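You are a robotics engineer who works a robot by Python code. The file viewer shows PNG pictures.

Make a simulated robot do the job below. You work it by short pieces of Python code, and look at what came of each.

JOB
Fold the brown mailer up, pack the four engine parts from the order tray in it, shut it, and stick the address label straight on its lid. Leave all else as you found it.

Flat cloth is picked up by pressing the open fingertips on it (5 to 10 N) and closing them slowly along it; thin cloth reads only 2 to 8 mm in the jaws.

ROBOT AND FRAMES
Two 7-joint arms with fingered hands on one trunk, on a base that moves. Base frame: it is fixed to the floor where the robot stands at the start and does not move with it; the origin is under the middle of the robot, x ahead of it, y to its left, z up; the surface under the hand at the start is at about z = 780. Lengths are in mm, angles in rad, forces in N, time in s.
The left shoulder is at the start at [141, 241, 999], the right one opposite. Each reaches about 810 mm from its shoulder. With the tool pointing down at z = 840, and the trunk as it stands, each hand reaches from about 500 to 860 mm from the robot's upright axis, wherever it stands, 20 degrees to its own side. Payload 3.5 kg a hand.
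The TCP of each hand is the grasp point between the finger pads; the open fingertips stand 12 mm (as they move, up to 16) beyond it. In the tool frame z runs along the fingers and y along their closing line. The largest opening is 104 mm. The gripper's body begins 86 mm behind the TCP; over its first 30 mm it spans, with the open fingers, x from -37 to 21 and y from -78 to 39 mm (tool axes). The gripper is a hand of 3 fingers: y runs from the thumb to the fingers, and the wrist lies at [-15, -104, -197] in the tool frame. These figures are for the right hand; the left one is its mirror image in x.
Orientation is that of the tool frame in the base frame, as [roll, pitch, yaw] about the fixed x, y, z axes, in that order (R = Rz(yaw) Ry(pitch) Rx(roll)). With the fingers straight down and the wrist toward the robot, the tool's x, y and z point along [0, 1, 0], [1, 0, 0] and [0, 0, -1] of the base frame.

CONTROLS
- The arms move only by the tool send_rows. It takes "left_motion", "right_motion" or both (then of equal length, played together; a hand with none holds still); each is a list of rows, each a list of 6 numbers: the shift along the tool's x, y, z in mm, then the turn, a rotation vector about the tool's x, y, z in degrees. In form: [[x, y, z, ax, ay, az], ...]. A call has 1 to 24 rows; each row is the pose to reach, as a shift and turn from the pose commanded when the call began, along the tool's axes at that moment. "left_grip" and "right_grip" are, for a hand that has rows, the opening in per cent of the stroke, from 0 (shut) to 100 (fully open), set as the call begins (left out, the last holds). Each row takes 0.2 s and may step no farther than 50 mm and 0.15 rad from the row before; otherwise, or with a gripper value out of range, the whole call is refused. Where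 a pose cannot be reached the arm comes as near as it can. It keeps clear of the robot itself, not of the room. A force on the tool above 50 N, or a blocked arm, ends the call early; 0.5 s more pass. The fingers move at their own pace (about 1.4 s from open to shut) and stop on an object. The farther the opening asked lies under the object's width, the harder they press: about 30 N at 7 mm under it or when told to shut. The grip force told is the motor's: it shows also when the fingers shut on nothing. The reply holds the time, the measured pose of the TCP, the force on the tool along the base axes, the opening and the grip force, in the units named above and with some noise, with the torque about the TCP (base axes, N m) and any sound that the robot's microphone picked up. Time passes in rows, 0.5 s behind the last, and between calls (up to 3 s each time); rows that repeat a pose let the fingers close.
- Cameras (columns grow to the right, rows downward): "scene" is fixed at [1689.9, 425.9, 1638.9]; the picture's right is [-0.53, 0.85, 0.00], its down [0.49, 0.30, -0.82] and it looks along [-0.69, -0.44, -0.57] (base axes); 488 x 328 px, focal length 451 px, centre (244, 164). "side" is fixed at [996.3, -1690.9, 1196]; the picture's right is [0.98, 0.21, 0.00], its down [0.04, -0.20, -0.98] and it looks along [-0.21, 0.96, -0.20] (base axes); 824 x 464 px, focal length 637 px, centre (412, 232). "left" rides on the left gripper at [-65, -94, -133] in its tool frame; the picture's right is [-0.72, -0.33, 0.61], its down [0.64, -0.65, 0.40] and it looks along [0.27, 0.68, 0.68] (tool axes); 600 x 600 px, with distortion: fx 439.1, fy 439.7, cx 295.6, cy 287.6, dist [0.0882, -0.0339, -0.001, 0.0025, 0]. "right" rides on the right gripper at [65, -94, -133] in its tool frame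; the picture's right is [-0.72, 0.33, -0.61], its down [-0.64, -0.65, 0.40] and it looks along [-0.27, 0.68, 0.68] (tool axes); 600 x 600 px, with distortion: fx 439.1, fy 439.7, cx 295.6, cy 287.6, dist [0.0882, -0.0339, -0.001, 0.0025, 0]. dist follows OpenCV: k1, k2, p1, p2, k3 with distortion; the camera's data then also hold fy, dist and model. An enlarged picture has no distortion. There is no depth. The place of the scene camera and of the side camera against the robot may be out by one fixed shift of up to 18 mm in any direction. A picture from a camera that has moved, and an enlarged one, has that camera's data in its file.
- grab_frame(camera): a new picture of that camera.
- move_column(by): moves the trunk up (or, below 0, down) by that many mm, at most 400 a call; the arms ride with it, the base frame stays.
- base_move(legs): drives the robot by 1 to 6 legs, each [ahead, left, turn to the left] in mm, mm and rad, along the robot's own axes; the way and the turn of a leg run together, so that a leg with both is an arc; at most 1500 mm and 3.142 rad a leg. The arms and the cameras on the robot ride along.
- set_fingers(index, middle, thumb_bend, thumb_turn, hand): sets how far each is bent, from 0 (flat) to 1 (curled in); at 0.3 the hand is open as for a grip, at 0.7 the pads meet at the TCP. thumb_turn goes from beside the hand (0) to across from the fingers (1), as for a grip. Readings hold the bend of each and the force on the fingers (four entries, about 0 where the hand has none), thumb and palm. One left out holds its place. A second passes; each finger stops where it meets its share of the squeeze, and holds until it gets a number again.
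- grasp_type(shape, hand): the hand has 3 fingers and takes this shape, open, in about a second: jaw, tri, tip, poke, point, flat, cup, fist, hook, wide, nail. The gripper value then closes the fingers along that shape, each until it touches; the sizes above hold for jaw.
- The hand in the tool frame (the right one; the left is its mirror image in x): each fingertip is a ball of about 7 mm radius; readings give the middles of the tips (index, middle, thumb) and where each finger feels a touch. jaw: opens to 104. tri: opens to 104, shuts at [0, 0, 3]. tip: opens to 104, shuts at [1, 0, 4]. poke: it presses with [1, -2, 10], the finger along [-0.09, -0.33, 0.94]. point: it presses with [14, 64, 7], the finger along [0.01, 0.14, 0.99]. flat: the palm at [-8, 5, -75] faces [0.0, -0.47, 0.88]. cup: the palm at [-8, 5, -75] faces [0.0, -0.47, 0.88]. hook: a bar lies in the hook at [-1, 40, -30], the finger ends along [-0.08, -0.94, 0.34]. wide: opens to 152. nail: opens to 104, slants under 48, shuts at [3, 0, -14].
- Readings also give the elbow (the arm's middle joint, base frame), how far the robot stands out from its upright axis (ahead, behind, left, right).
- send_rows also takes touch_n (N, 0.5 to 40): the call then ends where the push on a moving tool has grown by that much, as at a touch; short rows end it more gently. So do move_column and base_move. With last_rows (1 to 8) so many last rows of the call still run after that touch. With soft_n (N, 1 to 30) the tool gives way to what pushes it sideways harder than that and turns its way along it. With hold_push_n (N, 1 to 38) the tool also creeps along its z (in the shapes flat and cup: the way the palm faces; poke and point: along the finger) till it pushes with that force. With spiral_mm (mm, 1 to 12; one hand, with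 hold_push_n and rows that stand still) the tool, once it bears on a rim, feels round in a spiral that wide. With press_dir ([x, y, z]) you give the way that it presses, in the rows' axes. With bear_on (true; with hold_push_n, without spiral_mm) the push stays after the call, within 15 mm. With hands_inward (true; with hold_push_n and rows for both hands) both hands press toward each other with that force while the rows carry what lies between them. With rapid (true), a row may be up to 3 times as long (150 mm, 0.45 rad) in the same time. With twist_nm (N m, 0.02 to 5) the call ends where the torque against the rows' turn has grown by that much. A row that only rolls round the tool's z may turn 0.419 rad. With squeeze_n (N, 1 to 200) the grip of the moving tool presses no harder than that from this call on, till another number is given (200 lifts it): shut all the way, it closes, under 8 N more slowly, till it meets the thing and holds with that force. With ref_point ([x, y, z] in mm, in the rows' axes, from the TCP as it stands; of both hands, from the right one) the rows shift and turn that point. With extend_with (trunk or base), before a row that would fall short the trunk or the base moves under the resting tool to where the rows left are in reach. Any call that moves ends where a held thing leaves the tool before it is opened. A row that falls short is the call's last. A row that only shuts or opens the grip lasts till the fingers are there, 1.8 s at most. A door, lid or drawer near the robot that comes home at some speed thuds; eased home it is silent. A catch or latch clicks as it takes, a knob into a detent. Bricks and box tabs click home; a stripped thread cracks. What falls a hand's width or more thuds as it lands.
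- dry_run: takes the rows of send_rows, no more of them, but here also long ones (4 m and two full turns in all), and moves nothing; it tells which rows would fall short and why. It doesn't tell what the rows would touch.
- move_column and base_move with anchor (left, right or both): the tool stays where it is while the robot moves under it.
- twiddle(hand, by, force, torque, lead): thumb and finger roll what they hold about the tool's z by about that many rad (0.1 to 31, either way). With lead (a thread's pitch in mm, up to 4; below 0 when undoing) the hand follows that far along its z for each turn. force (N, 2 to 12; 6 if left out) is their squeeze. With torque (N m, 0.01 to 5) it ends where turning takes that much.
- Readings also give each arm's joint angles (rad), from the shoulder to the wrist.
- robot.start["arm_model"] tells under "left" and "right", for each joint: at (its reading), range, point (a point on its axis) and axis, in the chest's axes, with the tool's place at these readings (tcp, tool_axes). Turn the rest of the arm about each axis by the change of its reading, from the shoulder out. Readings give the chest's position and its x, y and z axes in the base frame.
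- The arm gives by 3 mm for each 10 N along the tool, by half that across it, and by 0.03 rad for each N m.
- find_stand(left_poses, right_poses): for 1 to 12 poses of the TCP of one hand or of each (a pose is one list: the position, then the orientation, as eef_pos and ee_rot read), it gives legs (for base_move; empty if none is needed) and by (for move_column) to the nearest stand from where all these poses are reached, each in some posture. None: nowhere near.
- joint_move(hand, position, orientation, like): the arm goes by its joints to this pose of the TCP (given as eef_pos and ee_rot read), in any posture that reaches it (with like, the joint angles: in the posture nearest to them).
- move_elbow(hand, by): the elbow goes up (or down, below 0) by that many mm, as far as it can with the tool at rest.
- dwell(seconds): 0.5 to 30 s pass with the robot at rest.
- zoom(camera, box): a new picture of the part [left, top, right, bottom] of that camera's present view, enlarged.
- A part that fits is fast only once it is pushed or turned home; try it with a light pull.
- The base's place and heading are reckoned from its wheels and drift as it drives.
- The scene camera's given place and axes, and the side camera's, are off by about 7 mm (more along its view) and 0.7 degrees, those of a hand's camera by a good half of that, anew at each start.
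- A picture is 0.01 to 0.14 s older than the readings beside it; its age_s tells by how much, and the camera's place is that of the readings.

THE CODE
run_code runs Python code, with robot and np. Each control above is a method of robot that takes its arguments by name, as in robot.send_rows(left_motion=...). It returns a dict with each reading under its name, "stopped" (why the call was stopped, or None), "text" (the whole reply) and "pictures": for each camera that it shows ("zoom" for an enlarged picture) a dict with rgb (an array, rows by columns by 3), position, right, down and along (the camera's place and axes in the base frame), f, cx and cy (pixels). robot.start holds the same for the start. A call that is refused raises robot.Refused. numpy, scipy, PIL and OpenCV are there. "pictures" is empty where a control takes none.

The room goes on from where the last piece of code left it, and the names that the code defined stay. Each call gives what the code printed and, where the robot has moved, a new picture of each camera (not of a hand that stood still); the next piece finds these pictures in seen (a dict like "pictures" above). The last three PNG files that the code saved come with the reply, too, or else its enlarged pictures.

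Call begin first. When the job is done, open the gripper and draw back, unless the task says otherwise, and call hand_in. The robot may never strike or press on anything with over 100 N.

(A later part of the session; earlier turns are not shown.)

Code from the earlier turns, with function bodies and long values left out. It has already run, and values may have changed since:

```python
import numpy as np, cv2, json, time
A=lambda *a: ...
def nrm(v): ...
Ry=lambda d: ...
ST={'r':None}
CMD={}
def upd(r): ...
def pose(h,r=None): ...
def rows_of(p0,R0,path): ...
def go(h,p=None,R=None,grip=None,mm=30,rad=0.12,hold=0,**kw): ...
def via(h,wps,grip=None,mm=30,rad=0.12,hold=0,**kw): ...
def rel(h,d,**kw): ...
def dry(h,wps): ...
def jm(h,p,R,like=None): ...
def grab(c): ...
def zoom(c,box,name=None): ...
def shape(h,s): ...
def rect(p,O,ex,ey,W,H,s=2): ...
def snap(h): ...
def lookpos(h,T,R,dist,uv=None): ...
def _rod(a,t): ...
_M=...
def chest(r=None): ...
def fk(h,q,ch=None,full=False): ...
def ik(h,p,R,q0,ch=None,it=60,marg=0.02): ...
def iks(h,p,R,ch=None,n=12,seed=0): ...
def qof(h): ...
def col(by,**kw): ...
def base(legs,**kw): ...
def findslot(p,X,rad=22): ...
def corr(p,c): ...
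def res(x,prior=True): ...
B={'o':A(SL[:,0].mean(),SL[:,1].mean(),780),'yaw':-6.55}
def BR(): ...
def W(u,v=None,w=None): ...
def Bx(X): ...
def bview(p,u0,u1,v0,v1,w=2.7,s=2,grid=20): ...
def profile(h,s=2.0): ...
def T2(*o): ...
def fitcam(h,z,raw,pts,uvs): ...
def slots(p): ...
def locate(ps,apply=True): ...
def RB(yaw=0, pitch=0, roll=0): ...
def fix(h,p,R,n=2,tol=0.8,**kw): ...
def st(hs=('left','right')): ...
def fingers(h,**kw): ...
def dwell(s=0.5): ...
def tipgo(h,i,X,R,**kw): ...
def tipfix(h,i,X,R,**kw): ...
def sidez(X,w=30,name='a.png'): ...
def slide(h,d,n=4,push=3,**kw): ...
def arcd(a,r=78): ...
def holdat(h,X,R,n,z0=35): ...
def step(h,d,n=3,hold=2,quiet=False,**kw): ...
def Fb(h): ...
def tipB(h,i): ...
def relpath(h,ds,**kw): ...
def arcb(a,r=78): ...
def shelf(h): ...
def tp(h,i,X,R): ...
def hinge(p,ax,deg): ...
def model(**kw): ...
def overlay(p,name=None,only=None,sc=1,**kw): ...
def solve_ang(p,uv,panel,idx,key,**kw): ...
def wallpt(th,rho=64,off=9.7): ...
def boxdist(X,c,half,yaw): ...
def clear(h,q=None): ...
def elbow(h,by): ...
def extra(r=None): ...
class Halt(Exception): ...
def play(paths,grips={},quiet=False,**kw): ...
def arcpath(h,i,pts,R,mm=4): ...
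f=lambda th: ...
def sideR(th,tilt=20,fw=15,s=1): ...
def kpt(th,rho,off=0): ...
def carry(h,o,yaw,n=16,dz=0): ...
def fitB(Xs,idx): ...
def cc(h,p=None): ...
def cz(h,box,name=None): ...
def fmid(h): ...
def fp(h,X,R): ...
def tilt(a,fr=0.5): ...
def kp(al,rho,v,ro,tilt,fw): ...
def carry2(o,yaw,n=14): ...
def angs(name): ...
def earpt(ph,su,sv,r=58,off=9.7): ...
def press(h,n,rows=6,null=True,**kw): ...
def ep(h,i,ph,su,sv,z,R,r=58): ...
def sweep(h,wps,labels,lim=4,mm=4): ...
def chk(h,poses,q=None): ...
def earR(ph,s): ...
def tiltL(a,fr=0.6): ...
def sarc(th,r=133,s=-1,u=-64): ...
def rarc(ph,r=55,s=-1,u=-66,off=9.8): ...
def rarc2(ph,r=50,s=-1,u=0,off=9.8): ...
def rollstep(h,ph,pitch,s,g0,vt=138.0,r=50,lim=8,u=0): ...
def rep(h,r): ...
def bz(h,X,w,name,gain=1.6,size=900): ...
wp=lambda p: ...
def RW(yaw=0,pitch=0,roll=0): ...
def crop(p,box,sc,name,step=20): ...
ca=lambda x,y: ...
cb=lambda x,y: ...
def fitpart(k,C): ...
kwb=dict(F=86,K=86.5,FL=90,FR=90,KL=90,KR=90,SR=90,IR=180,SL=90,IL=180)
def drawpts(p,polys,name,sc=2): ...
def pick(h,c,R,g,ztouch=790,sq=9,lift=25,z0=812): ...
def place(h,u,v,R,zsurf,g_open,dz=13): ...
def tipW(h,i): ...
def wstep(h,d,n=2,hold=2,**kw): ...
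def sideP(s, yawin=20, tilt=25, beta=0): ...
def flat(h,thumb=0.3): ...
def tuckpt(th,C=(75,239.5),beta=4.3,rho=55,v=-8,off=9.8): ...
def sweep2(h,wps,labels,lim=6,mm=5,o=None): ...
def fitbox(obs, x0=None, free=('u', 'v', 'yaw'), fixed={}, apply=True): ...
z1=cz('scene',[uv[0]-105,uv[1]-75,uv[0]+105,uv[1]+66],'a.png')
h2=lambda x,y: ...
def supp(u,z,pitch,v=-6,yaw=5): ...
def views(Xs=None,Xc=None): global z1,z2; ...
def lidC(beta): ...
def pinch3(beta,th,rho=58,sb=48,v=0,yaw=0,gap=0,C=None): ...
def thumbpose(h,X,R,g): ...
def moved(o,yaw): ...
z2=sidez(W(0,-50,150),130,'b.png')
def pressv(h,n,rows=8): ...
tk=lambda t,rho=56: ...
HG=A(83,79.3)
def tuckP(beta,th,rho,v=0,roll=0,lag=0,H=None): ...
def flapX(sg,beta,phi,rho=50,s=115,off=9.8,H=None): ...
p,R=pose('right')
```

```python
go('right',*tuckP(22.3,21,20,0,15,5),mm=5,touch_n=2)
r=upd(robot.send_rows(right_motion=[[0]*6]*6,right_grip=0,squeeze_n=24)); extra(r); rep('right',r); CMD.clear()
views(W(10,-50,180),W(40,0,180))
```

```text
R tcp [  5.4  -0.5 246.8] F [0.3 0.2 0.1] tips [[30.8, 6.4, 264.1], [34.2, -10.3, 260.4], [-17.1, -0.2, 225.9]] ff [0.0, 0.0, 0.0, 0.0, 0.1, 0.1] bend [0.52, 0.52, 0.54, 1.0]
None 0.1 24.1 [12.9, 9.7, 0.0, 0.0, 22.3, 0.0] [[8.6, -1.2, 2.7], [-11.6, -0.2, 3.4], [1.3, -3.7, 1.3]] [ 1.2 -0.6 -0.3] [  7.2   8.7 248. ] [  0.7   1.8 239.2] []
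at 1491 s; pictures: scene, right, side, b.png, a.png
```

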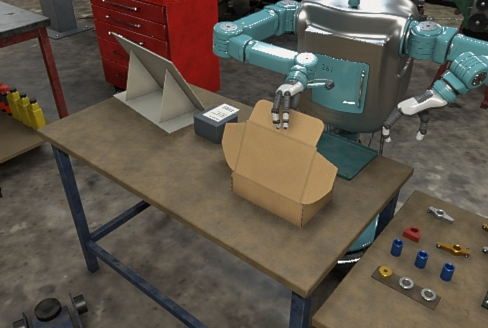

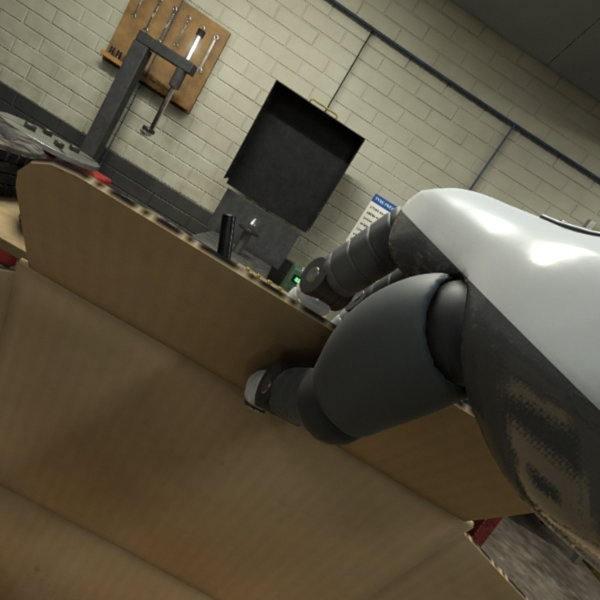

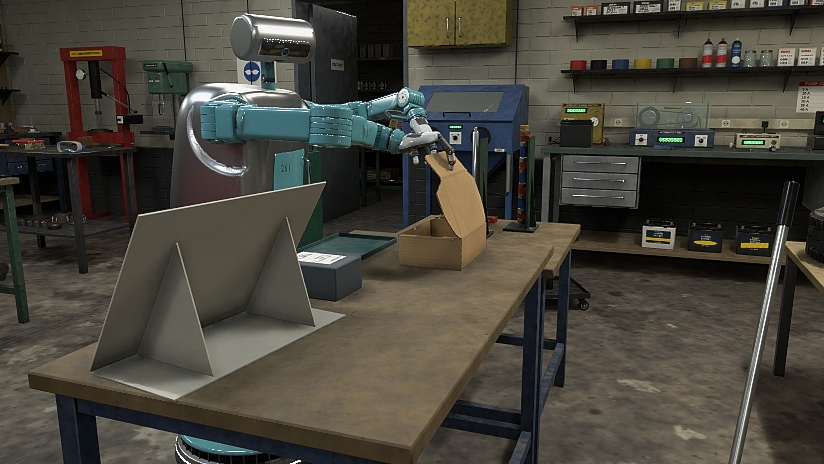

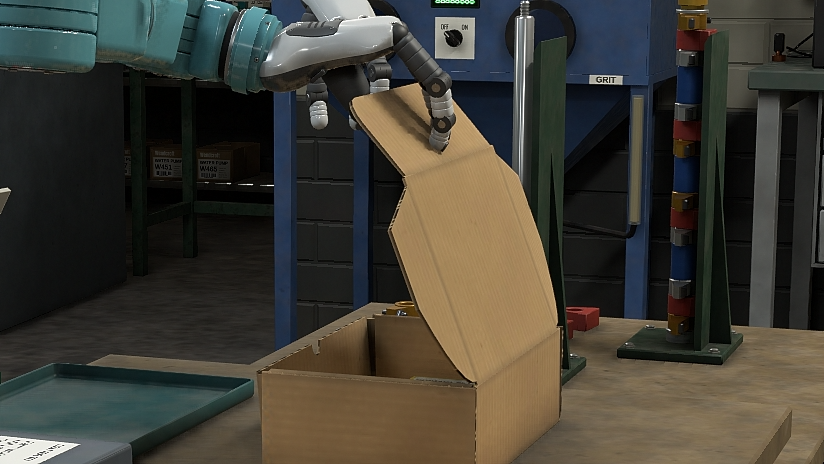

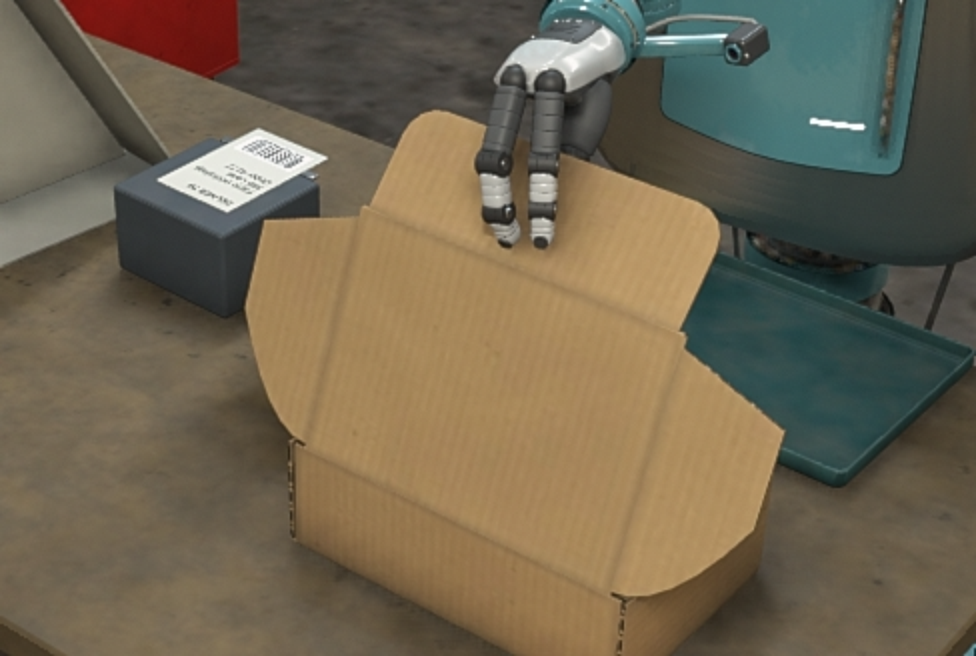

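```python
def arcH(p,R,db,dr=0,H=None,rot=True):
    # rotate pose about the lid hinge by db degrees forward; dr: radial shift
    H=HG if H is None else H
    Hw=W(H[0],0,H[1]); Q=BR()@Ry(-db)@BR().T
    d=Q@(p-Hw); db_=d@BR(); db_[1]=0; e=BR()@(db_/np.linalg.norm(db_))
    return Hw+d+dr*e,(Q@R if rot else R)
p0,R0=pose('right'); CMD.clear()
for db,dr in ((-7,-0.8),(-14,-1.2),(-21,-1.5),(-29,-1.5)):
    go('right',*arcH(p0,R0,db,dr),mm=5,rad=0.03,hold=1,quiet=True); print(db,Bx(pose('right')[0]),Fb('right'),ST['r']['right_finger forces'])
views(W(40,-50,170),W(40,0,160))
```

```text
-7 [ 26.2  -0.6 255.4] [0.3 1.4 0. ] [12.3, 10.2, 0.1, 0.0, 22.6, 0.0]
-14 [ 48.9   1.  258.9] [ 0.1 -0.3 -1. ] [10.8, 10.4, 0.1, 0.0, 22.1, 0.0]
-21 [ 71.1  -0.9 261.2] [-0.2 -0.1 -2.1] [12.4, 9.9, 0.0, 0.1, 23.2, 0.0]
-29 [ 95.4  -0.6 263. ] [-0.5 -0.6 -3. ] [10.7, 10.6, 0.0, 0.1, 22.1, 0.1]
at 1497 s; pictures: scene, right, side, b.png, a.png
```

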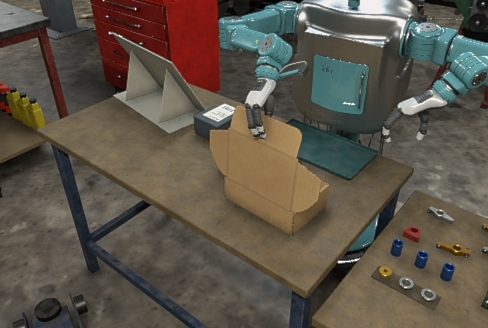

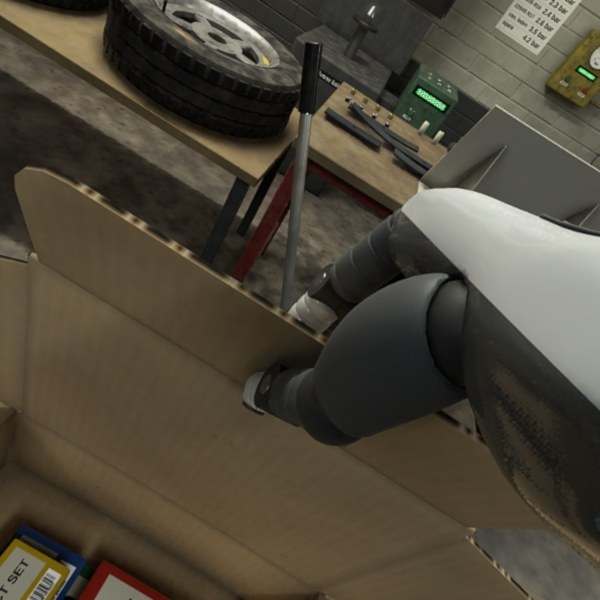

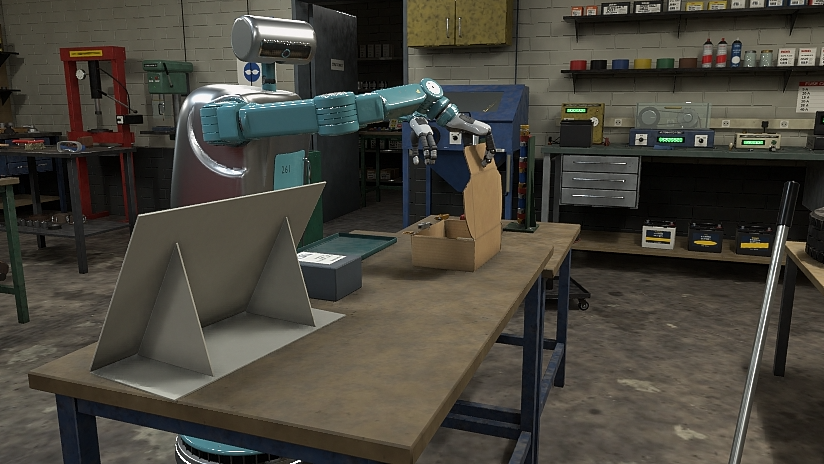

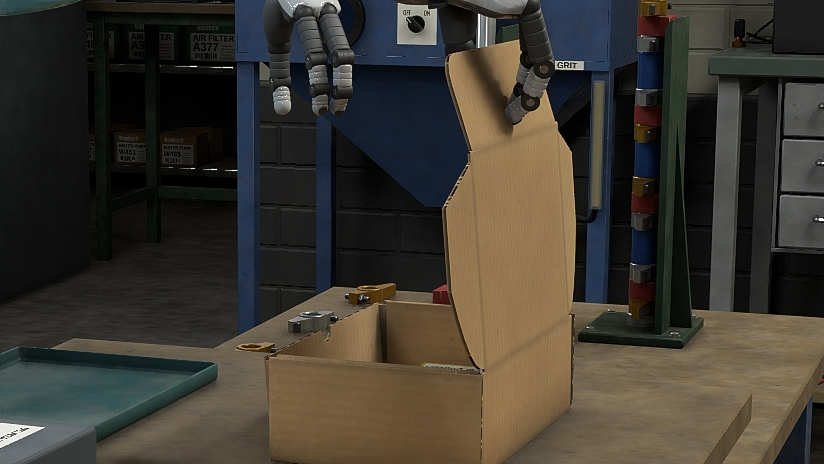

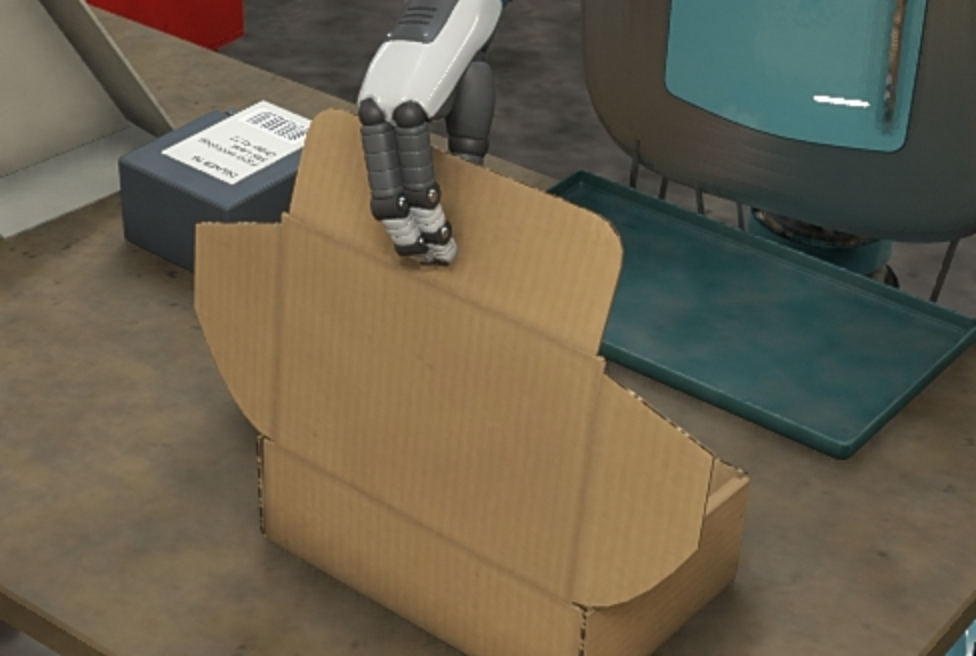

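```python
for i in range(3):
    step('right',(0,0,-1.8),n=2,hold=2,quiet=True); print(Bx(pose('right')[0]),Fb('right'),ST['r']['right_finger forces'])
    if Fb('right')[2]>4: break
views(W(60,-50,130),W(60,0,110))
```

```text
[ 95.8  -1.2 262.5] [-0.1 -1.3  1.7] [15.8, 14.2, 0.0, 0.0, 23.9, 0.0]
[ 94.4  -0.4 260.9] [-1.7 -1.   3.6] [12.4, 12.4, 0.0, 0.1, 23.8, 0.0]
[ 94.7  -0.4 260.8] [-1.5 -2.4  6.9] [12.6, 13.1, 0.0, 0.0, 24.1, 0.0]
at 1500 s; pictures: scene, side, b.png, a.png
```

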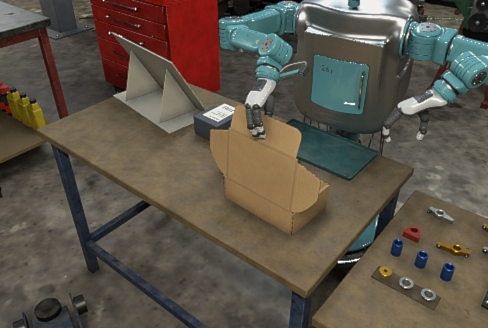

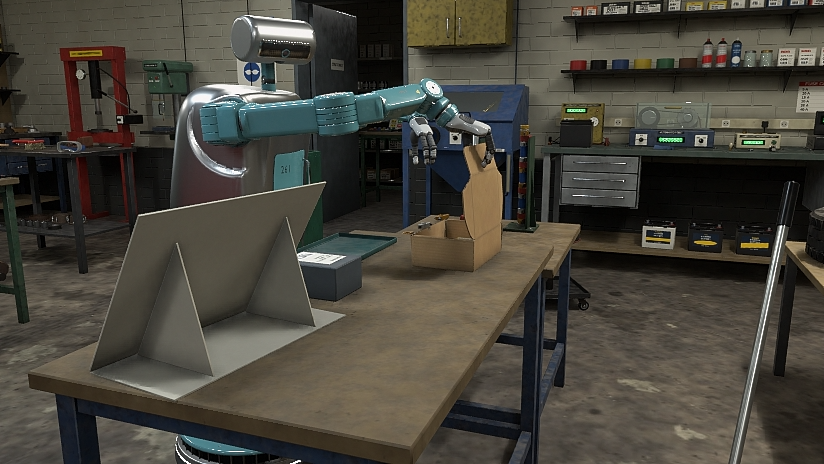

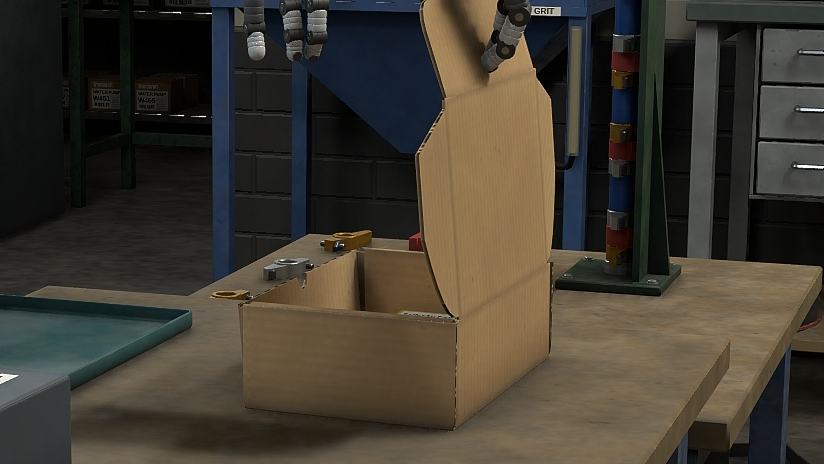

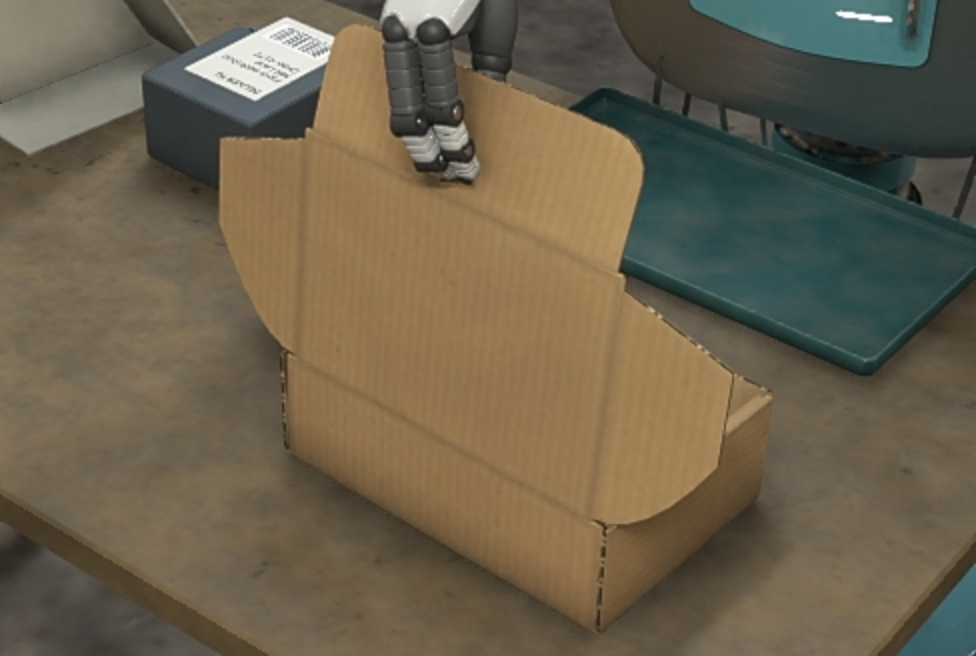

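```python
M=model(**kwb,LID=0,TK=20)
for k,v in M.items():
    if k.lower() in('base','lid','tuck','dl','dr','dustl','dustr') or 'D' in k or 'ust' in k: print(k,np.round(np.array(v),1).tolist())
print(list(M))
```

```text
base [[-82.0, -127.5, 1.4], [82.0, -127.5, 1.4], [82.0, 127.5, 1.4], [-82.0, 127.5, 1.4]]
LID [[83.4, -115.5, 79.3], [86.2, -115.5, 241.3], [86.2, 115.5, 241.3], [83.4, 115.5, 79.3]]
DL [[83.4, 115.5, 81.3], [83.4, 127.0, 82.3], [83.6, 142.0, 91.3], [83.8, 155.0, 105.3], [84.2, 171.0, 127.3], [84.6, 185.0, 152.3], [85.7, 185.0, 211.3], [86.1, 115.5, 235.3]]
DR [[83.4, -115.5, 81.3], [83.4, -127.0, 82.3], [83.6, -142.0, 91.3], [83.8, -155.0, 105.3], [84.2, -171.0, 127.3], [84.6, -185.0, 152.3], [85.7, -185.0, 211.3], [86.1, -115.5, 235.3]]
['base', 'F', 'K', 'LID', 'TK', 'FL', 'KL', 'SL', 'IL', 'DL', 'slotL1', 'slotL-1', 'FR', 'KR', 'SR', 'IR', 'DR', 'slotR1', 'slotR-1']
at 1500 s; pictures: none, as the robot has not moved
```

```python
obs=[(z2,(245,407),None,(-84.8,-129,0)),(z2,(454,429),None,(84.8,-129,0)),(z2,(549,357),None,(84.8,129,0)),(z2,(444,99),'LID',1),(z2,(416,153),'DR',6),(z2,(457,319),None,(85,-128,80)),
(z1,h2(287,448),None,(84.8,-129,0)),(z1,h2(600,632),None,(84.8,129,0)),(z1,h2(758,503),None,(-84.8,129,0)),(z1,h2(307,128),'LID',1),(z1,h2(624,275),'LID',2),(z1,h2(220,139),'DR',6),(z1,h2(733,373),'DL',6)]
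d=fitbox(obs,free=('u','v','yaw','LID','DL','DR'))
print(B); st()
overlay(z2,'b.png',**kwb,LID=d['LID'],TK=21,DL=d['DL'],DR=d['DR'])
overlay(z1,'a.png',sc=2,**kwb,LID=d['LID'],TK=21,DL=d['DL'],DR=d['DR'])
```

```text
{'u': 34.4, 'v': 5.9, 'yaw': -2.1, 'LID': 6.3, 'DL': 5.5, 'DR': -0.8} res [-4.0, 1.9, 0.5, 2.8, 1.4, -0.7, 0.1, 0.6, 0.9, 0.9, 0.0, 5.4, -1.8, 1.9, 0.1, 3.3, 2.2, -2.5, 0.5, 0.9, 0.7, 1.6, 1.3, -1.6, 0.4, 0.5]
{'o': array([762.1, -17.6, 780. ]), 'yaw': -11.1}
L tcp [-210.3  248.8  232.7] F [-0.5  0.5 -0.7] tips [[-180.7, 213.6, 232.6], [-169.0, 225.8, 231.9], [-244.0, 280.1, 225.1]] ff [0.0, 0.1, 0.0, 0.0, 0.1, 0.0] bend [0.4, 0.41, 0.42, 0.99]
R tcp [ 60.5  -4.1 260.8] F [-1.5 -2.4  6.9] tips [[63.8, 1.8, 259.2], [65.3, -10.5, 256.3], [52.5, -2.8, 257.2]] ff [12.6, 13.1, 0.0, 0.0, 24.1, 0.0] bend [0.71, 0.71, 0.68, 1.0]
at 1500 s; pictures: b.png, a.png
```

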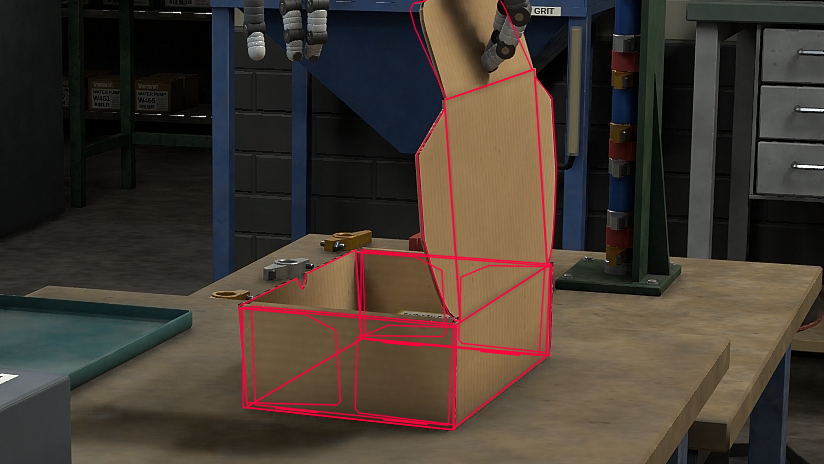

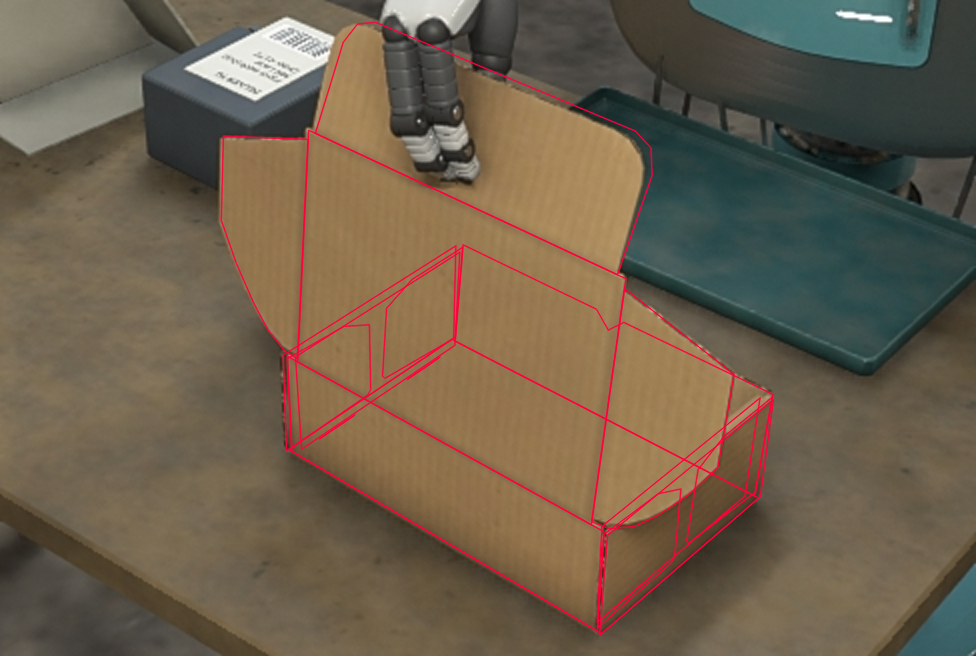

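```python
def pmove(h,path,n,dirB=(0,0,-1),bear=True,**kw):
    p0,R0=pose(h); dz=R0.T@(BR()@nrm(A(dirB)))
    rows=rows_of(p0,R0,path)
    r=upd(robot.send_rows(**{h+'_motion':rows},hold_push_n=n,bear_on=bear,press_dir=[float(x) for x in dz],**kw)); CMD.pop(h,None); extra(r); st((h,)); return r
p0,R0=pose('right')
path=[]
for k in np.r_[0,0,0,np.linspace(0.08,1,12),1,1,1]:
    p,R=arcH(p0,R0,-10.5*k); p[2]=p0[2]; p=p+BR()@A(0,-1.0*k,0); path.append((p,R))
pmove('right',path,10)
views(W(60,-50,130),W(60,0,110))
```

```text
R tcp [ 95.7  -5.  259.5] F [-0.1 -0.4  8. ] tips [[100.7, 1.8, 258.2], [100.8, -14.9, 252.8], [89.5, -4.6, 257.8]] ff [11.7, 11.6, 0.0, 0.0, 22.1, 0.0] bend [0.71, 0.71, 0.69, 1.0]
at 1504 s; pictures: scene, right, side, b.png, a.png
```

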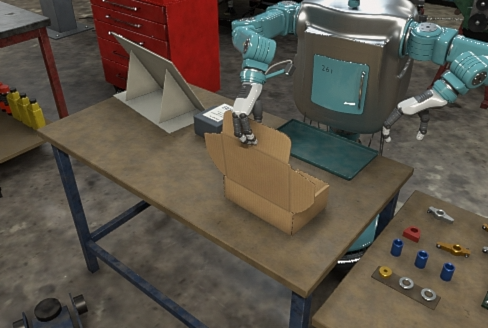

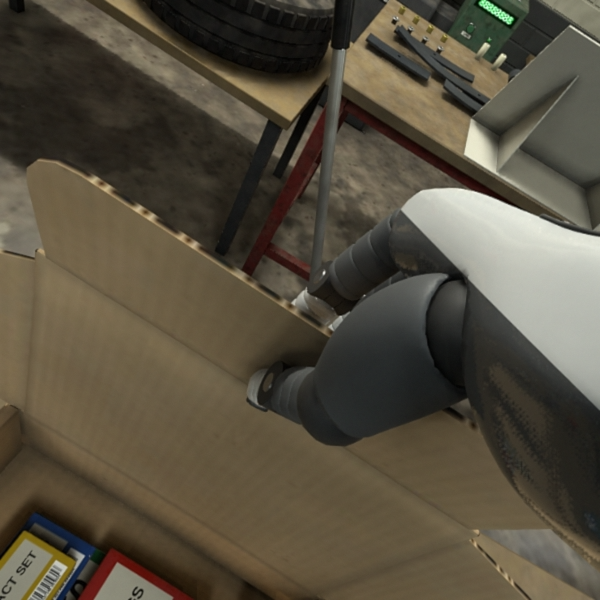

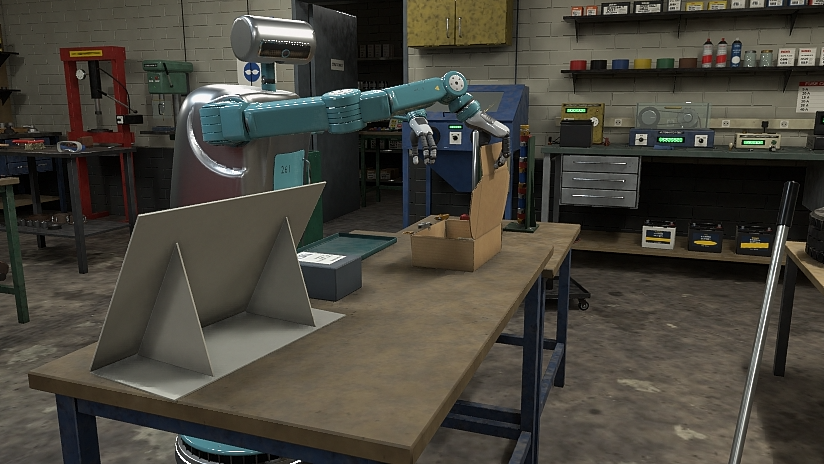

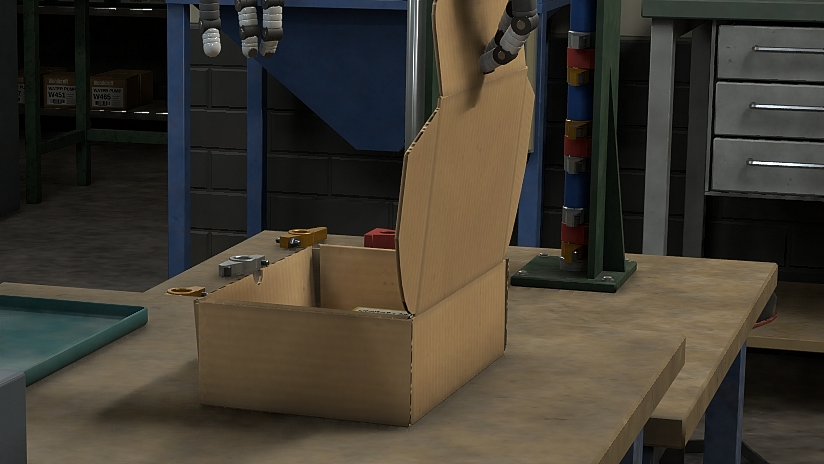

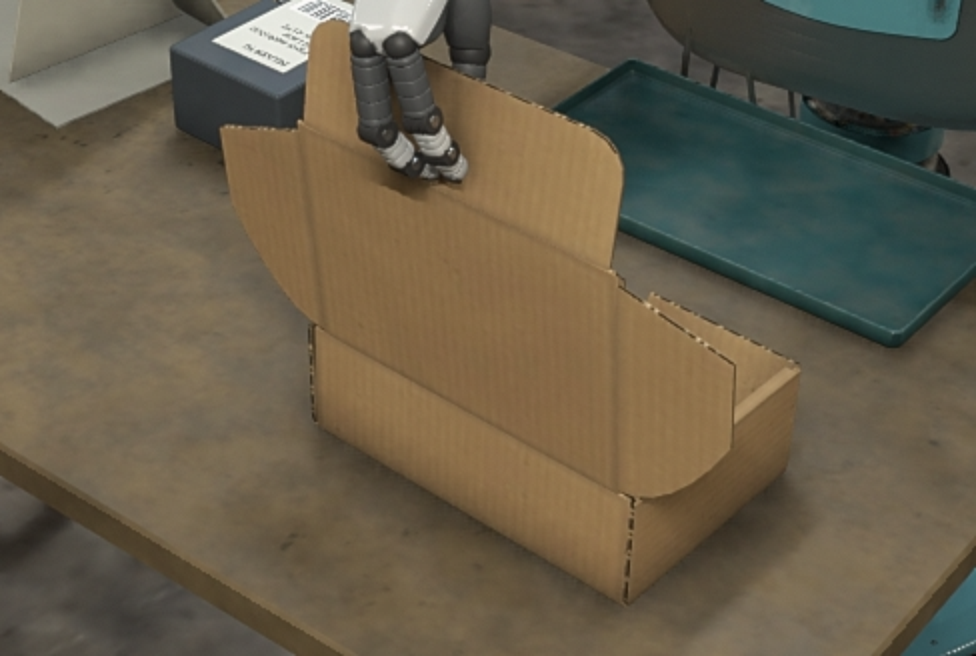

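```python
BETA=-5.5
RLf=RB(0,0,-35)
CMD.pop('left',None)
X0=flapX(1,BETA,0,rho=52,s=112,off=26)
via('left',[tp('left',0,X0+BR()@A(-90,130,30),RB(-20,0,-25)),tp('left',0,X0+BR()@A(0,75,5),RLf)],mm=25,quiet=True)
tipgo('left',0,X0,RLf,mm=10,hold=1); st()
print(np.round(qof('left'),2),ST['r']['left_elbow'])
views(W(60,-50,160),W(60,60,150))
```

```text
| left hand out of reach, approached as far as the arm can: row 9 (row 9: the arm is stretched; short by 4.0 mm and 0.0 rad)
L tcp [-16.4 318.6 221.7] F [-0.5  0.3 -1. ] tips [[23.7, 295.9, 220.5], [29.2, 309.9, 212.8], [-60.3, 333.8, 218.4]] ff [0.1, 0.1, 0.1, 0.0, 0.0, 0.1] bend [0.4, 0.41, 0.42, 0.99]
Traceback (most recent call last):
  File "code203", line 5, in <module>
    via('left',[tp('left',0,X0+BR()@A(-90,130,30),RB(-20,0,-25)),tp('left',0,X0+BR()@A(0,75,5),RLf)],mm=25,quiet=True)
    ~~~^^^^^^^^^^^^^^^^^^^^^^^^^^^^^^^^^^^^^^^^^^^^^^^^^^^^^^^^^^^^^^^^^^^^^^^^^^^^^^^^^^^^^^^^^^^^^^^^^^^^^^^^^^^^^^^
  File "code52", line 32, in play
    if e>14 and 'hold_push_n' not in kw and 'soft_n' not in kw: st(tuple(paths)); raise Halt('fell short %s %.1f'%(h,e))
                                                                                  ^^^^^^^^^^^^^^^^^^^^^^^^^^^^^^^^^^^^^^
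Halt: fell short left 117.2
at 1506 s; pictures: scene, left, side
```

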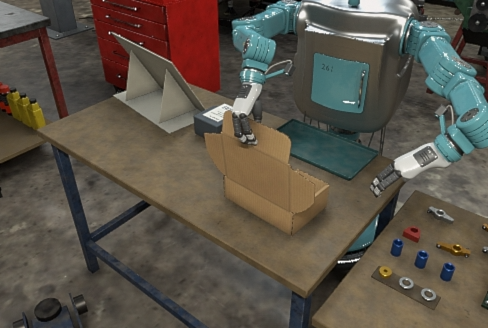

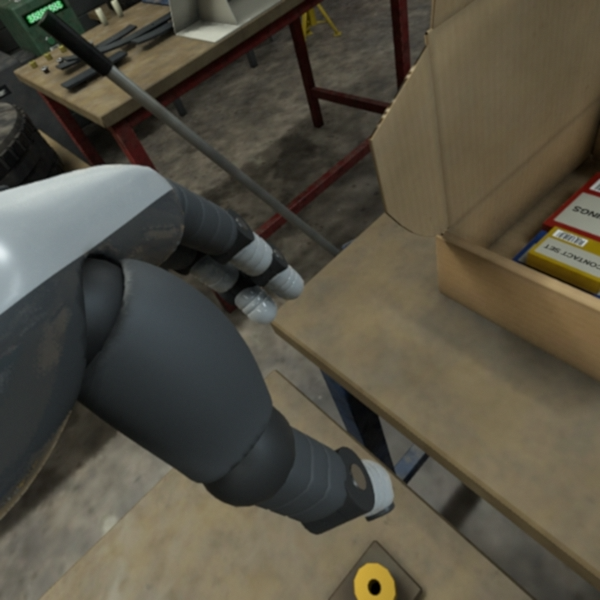

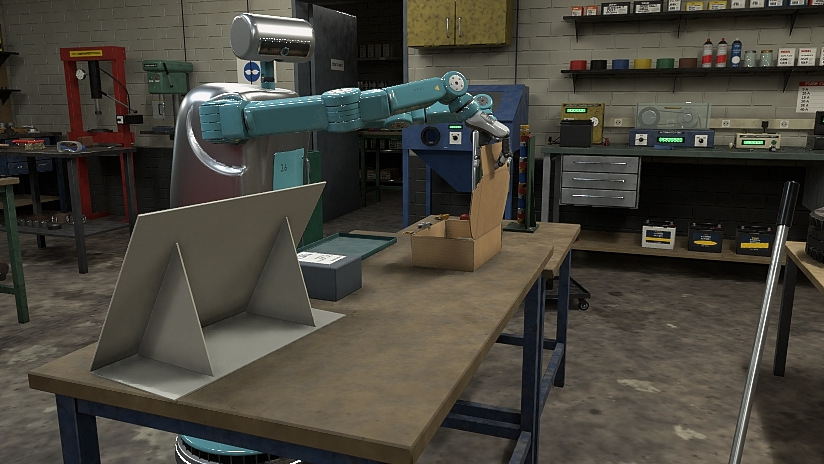

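```python
print(np.round(qof('left'),2)); p,R,pts,_=fk('left',qof('left'),None,True); print(np.round(pts[1]),np.round(pts[5]),np.linalg.norm(pts[5]-pts[1]))
S_=pts[1]
for R in (RB(0,0,-35),RB(0,12,-30),RB(0,15,-35),RB(10,15,-30),RB(0,20,-30)):
    print([int(np.linalg.norm(tp('left',0,X,R)[0]+R@A(15,-104,-197)-S_)) for X in (X0+BR()@A(-8,45,0),X0,flapX(1,BETA,0,52,112),flapX(1,BETA,95,52,112))])
R=RB(0,15,-30)
print(dry('left',[tp('left',0,X0+BR()@A(-60,70,15),R),tp('left',0,X0+BR()@A(-5,42,5),R),tp('left',0,X0,R),tp('left',0,flapX(1,BETA,45,52,112),R),tp('left',0,flapX(1,BETA,95,52,112),R)]))
```

```text
[ 1.7  0.5 -1.2  0.2  1.9 -1.5 -0.7]
[ 229.  216. 1150.] [ 769.  436. 1175.] 582.7456180348082
[573, 565, 550, 477]
[541, 534, 518, 445]
[546, 537, 522, 448]
[508, 502, 487, 415]
[530, 522, 506, 433]
every row is in reach
left fingertips at the last pose, as now bent (base frame): [[828.0, 93.0, 973.0], [832.0, 107.0, 965.0], [741.0, 115.0, 947.0]]
None
at 1506 s; pictures: scene, side
```

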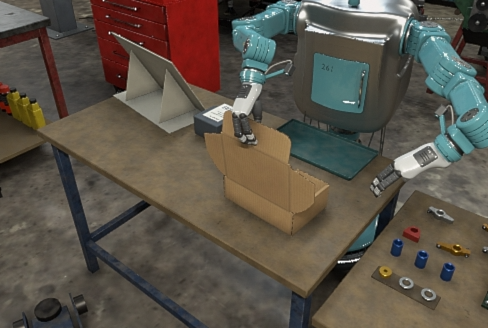

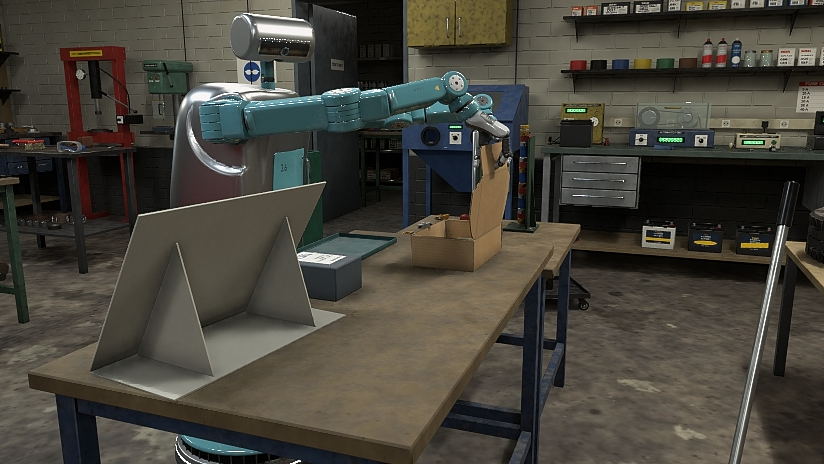

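```python
RLf=RB(3,13,-31)
CMD.pop('left',None)
via('left',[tp('left',0,X0+BR()@A(-70,75,15),RLf),tp('left',0,X0+BR()@A(-3,45,5),RLf)],mm=18,rad=0.08,quiet=True)
tipgo('left',0,X0,RLf,mm=8,hold=1); st()
print(np.round(qof('left'),2),ST['r']['left_elbow'])
views(W(60,-50,160),W(60,60,150))
```

```text
L tcp [ 73.3 173.4 179.6] F [ 0.2  0.4 -0.5] tips [[118.0, 168.7, 189.3], [119.5, 183.0, 180.4], [28.8, 169.3, 166.1]] ff [0.0, 0.0, 0.0, 0.0, 0.0, 0.1] bend [0.4, 0.41, 0.42, 0.99]
L tcp [ 73.3 173.4 179.6] F [ 0.2  0.4 -0.5] tips [[118.0, 168.7, 189.3], [119.5, 183.0, 180.4], [28.8, 169.3, 166.1]] ff [0.0, 0.0, 0.0, 0.0, 0.0, 0.1] bend [0.4, 0.41, 0.42, 0.99]
R tcp [ 96.2  -3.6 260.4] F [0.6 0.8 8. ] tips [[100.9, 3.9, 259.1], [101.7, -15.2, 252.8], [89.7, -4.9, 258.2]] ff [12.2, 13.8, 0.1, 0.1, 24.2, 0.1] bend [0.71, 0.7, 0.69, 1.0]
[ 1.5  0.7 -1.4  1.1  1.7 -0.6  0.3] [486.2, 371.2, 1101.5]
at 1511 s; pictures: scene, left, side, b.png, a.png
```

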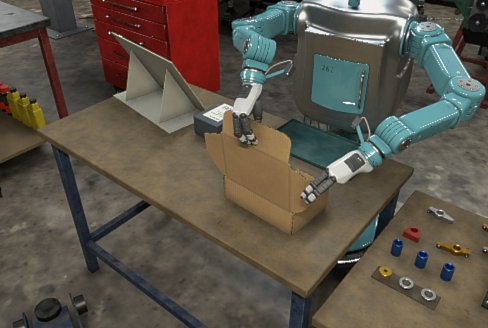

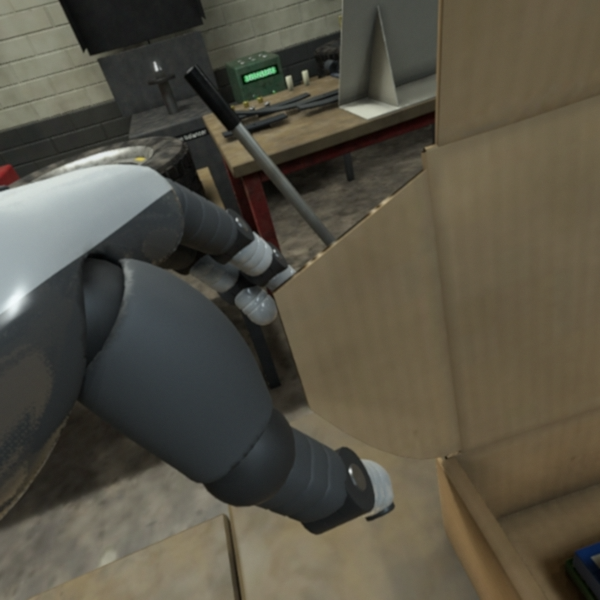

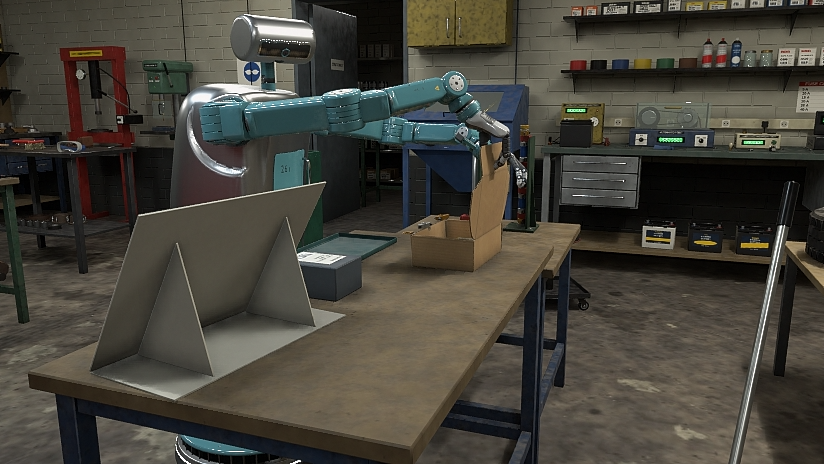

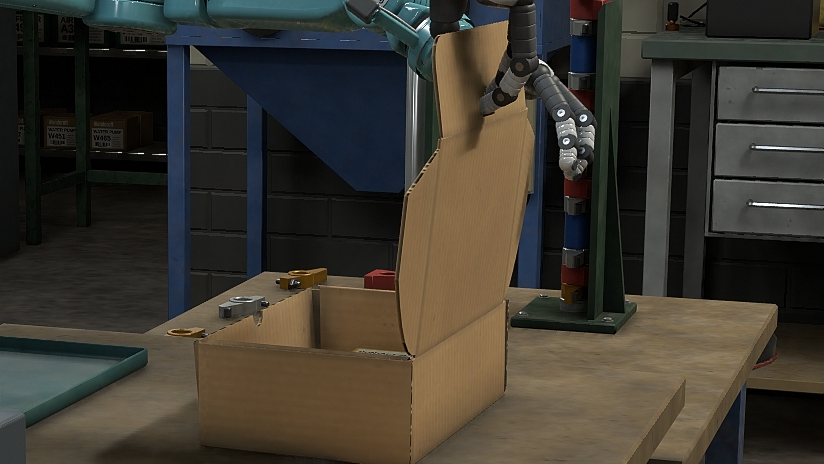

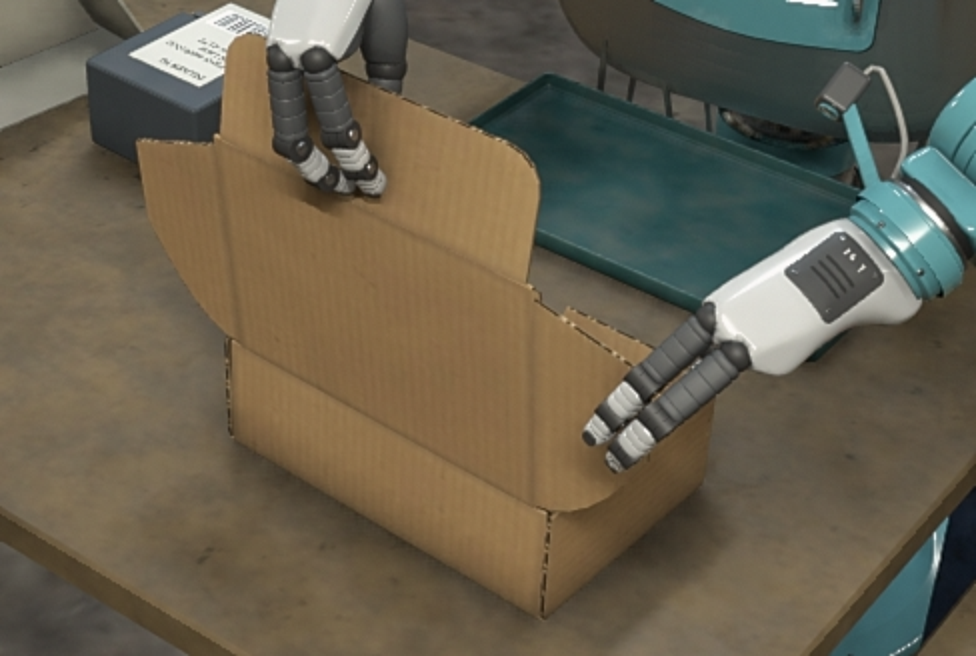

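```python
p0,R0=pose('right'); pmove('right',[(p0,R0)]*6,12)
phis=[0,10,20,32,45]
ok=sweep2('left',[tp('left',0,flapX(1,BETA,f,52,112),RLf) for f in phis],phis,lim=6,mm=4)
st(); views(W(60,-50,160),W(60,60,150))
```

```text
R tcp [ 94.3  -5.1 260.5] F [ 1.2 -0.3 10. ] tips [[99.1, 2.4, 259.2], [99.5, -13.6, 254.2], [87.6, -5.3, 258.7]] ff [12.0, 12.9, 0.0, 0.0, 23.2, 0.0] bend [0.71, 0.71, 0.69, 1.0]
0 [ 0.7  0.1 -0.2] [0.0, 0.0, 0.1, 0.0, 0.0, 0.0] | other [0.7 0.1 8.8] [12.1, 13.1, 0.0, 0.1, 22.9, 0.1]
10 [ 0.5 -0.  -0.8] [0.3, 0.0, 0.1, 0.1, 0.0, 0.0] | other [ 0.3  0.5 10.2] [11.8, 13.0, 0.0, 0.0, 23.2, 0.0]
20 [ 1.6 -0.2 -0.4] [0.9, 0.0, 0.1, 0.0, 0.0, 0.0] | other [-0.3 -0.3  9.4] [11.8, 13.0, 0.0, 0.1, 23.3, 0.1]
32 [ 2.2 -0.2 -1.6] [1.7, 0.0, 0.0, 0.1, 0.1, 0.0] | other [-0.8  0.7  9.6] [11.6, 13.8, 0.0, 0.0, 24.4, 0.1]
45 [1.7 1.3 0.3] [2.2, 0.0, 0.1, 0.0, 0.1, 0.1] | other [-0.7  1.6 10. ] [11.5, 13.8, 0.1, 0.0, 24.3, 0.0]
L tcp [ 19.5 163.7 185.3] F [1.7 1.3 0.3] tips [[64.2, 158.8, 195.4], [65.8, 173.0, 186.3], [-24.9, 159.8, 171.5]] ff [2.2, 0.0, 0.1, 0.0, 0.1, 0.1] bend [0.4, 0.41, 0.42, 0.99]
R tcp [ 96.   -4.7 261.1] F [-0.7  1.6 10. ] tips [[99.7, 1.7, 260.7], [100.4, -15.0, 254.2], [88.2, -5.1, 260.5]] ff [11.5, 13.8, 0.1, 0.0, 24.3, 0.0] bend [0.71, 0.71, 0.69, 1.0]
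at 1517 s; pictures: scene, left, side, b.png, a.png
```

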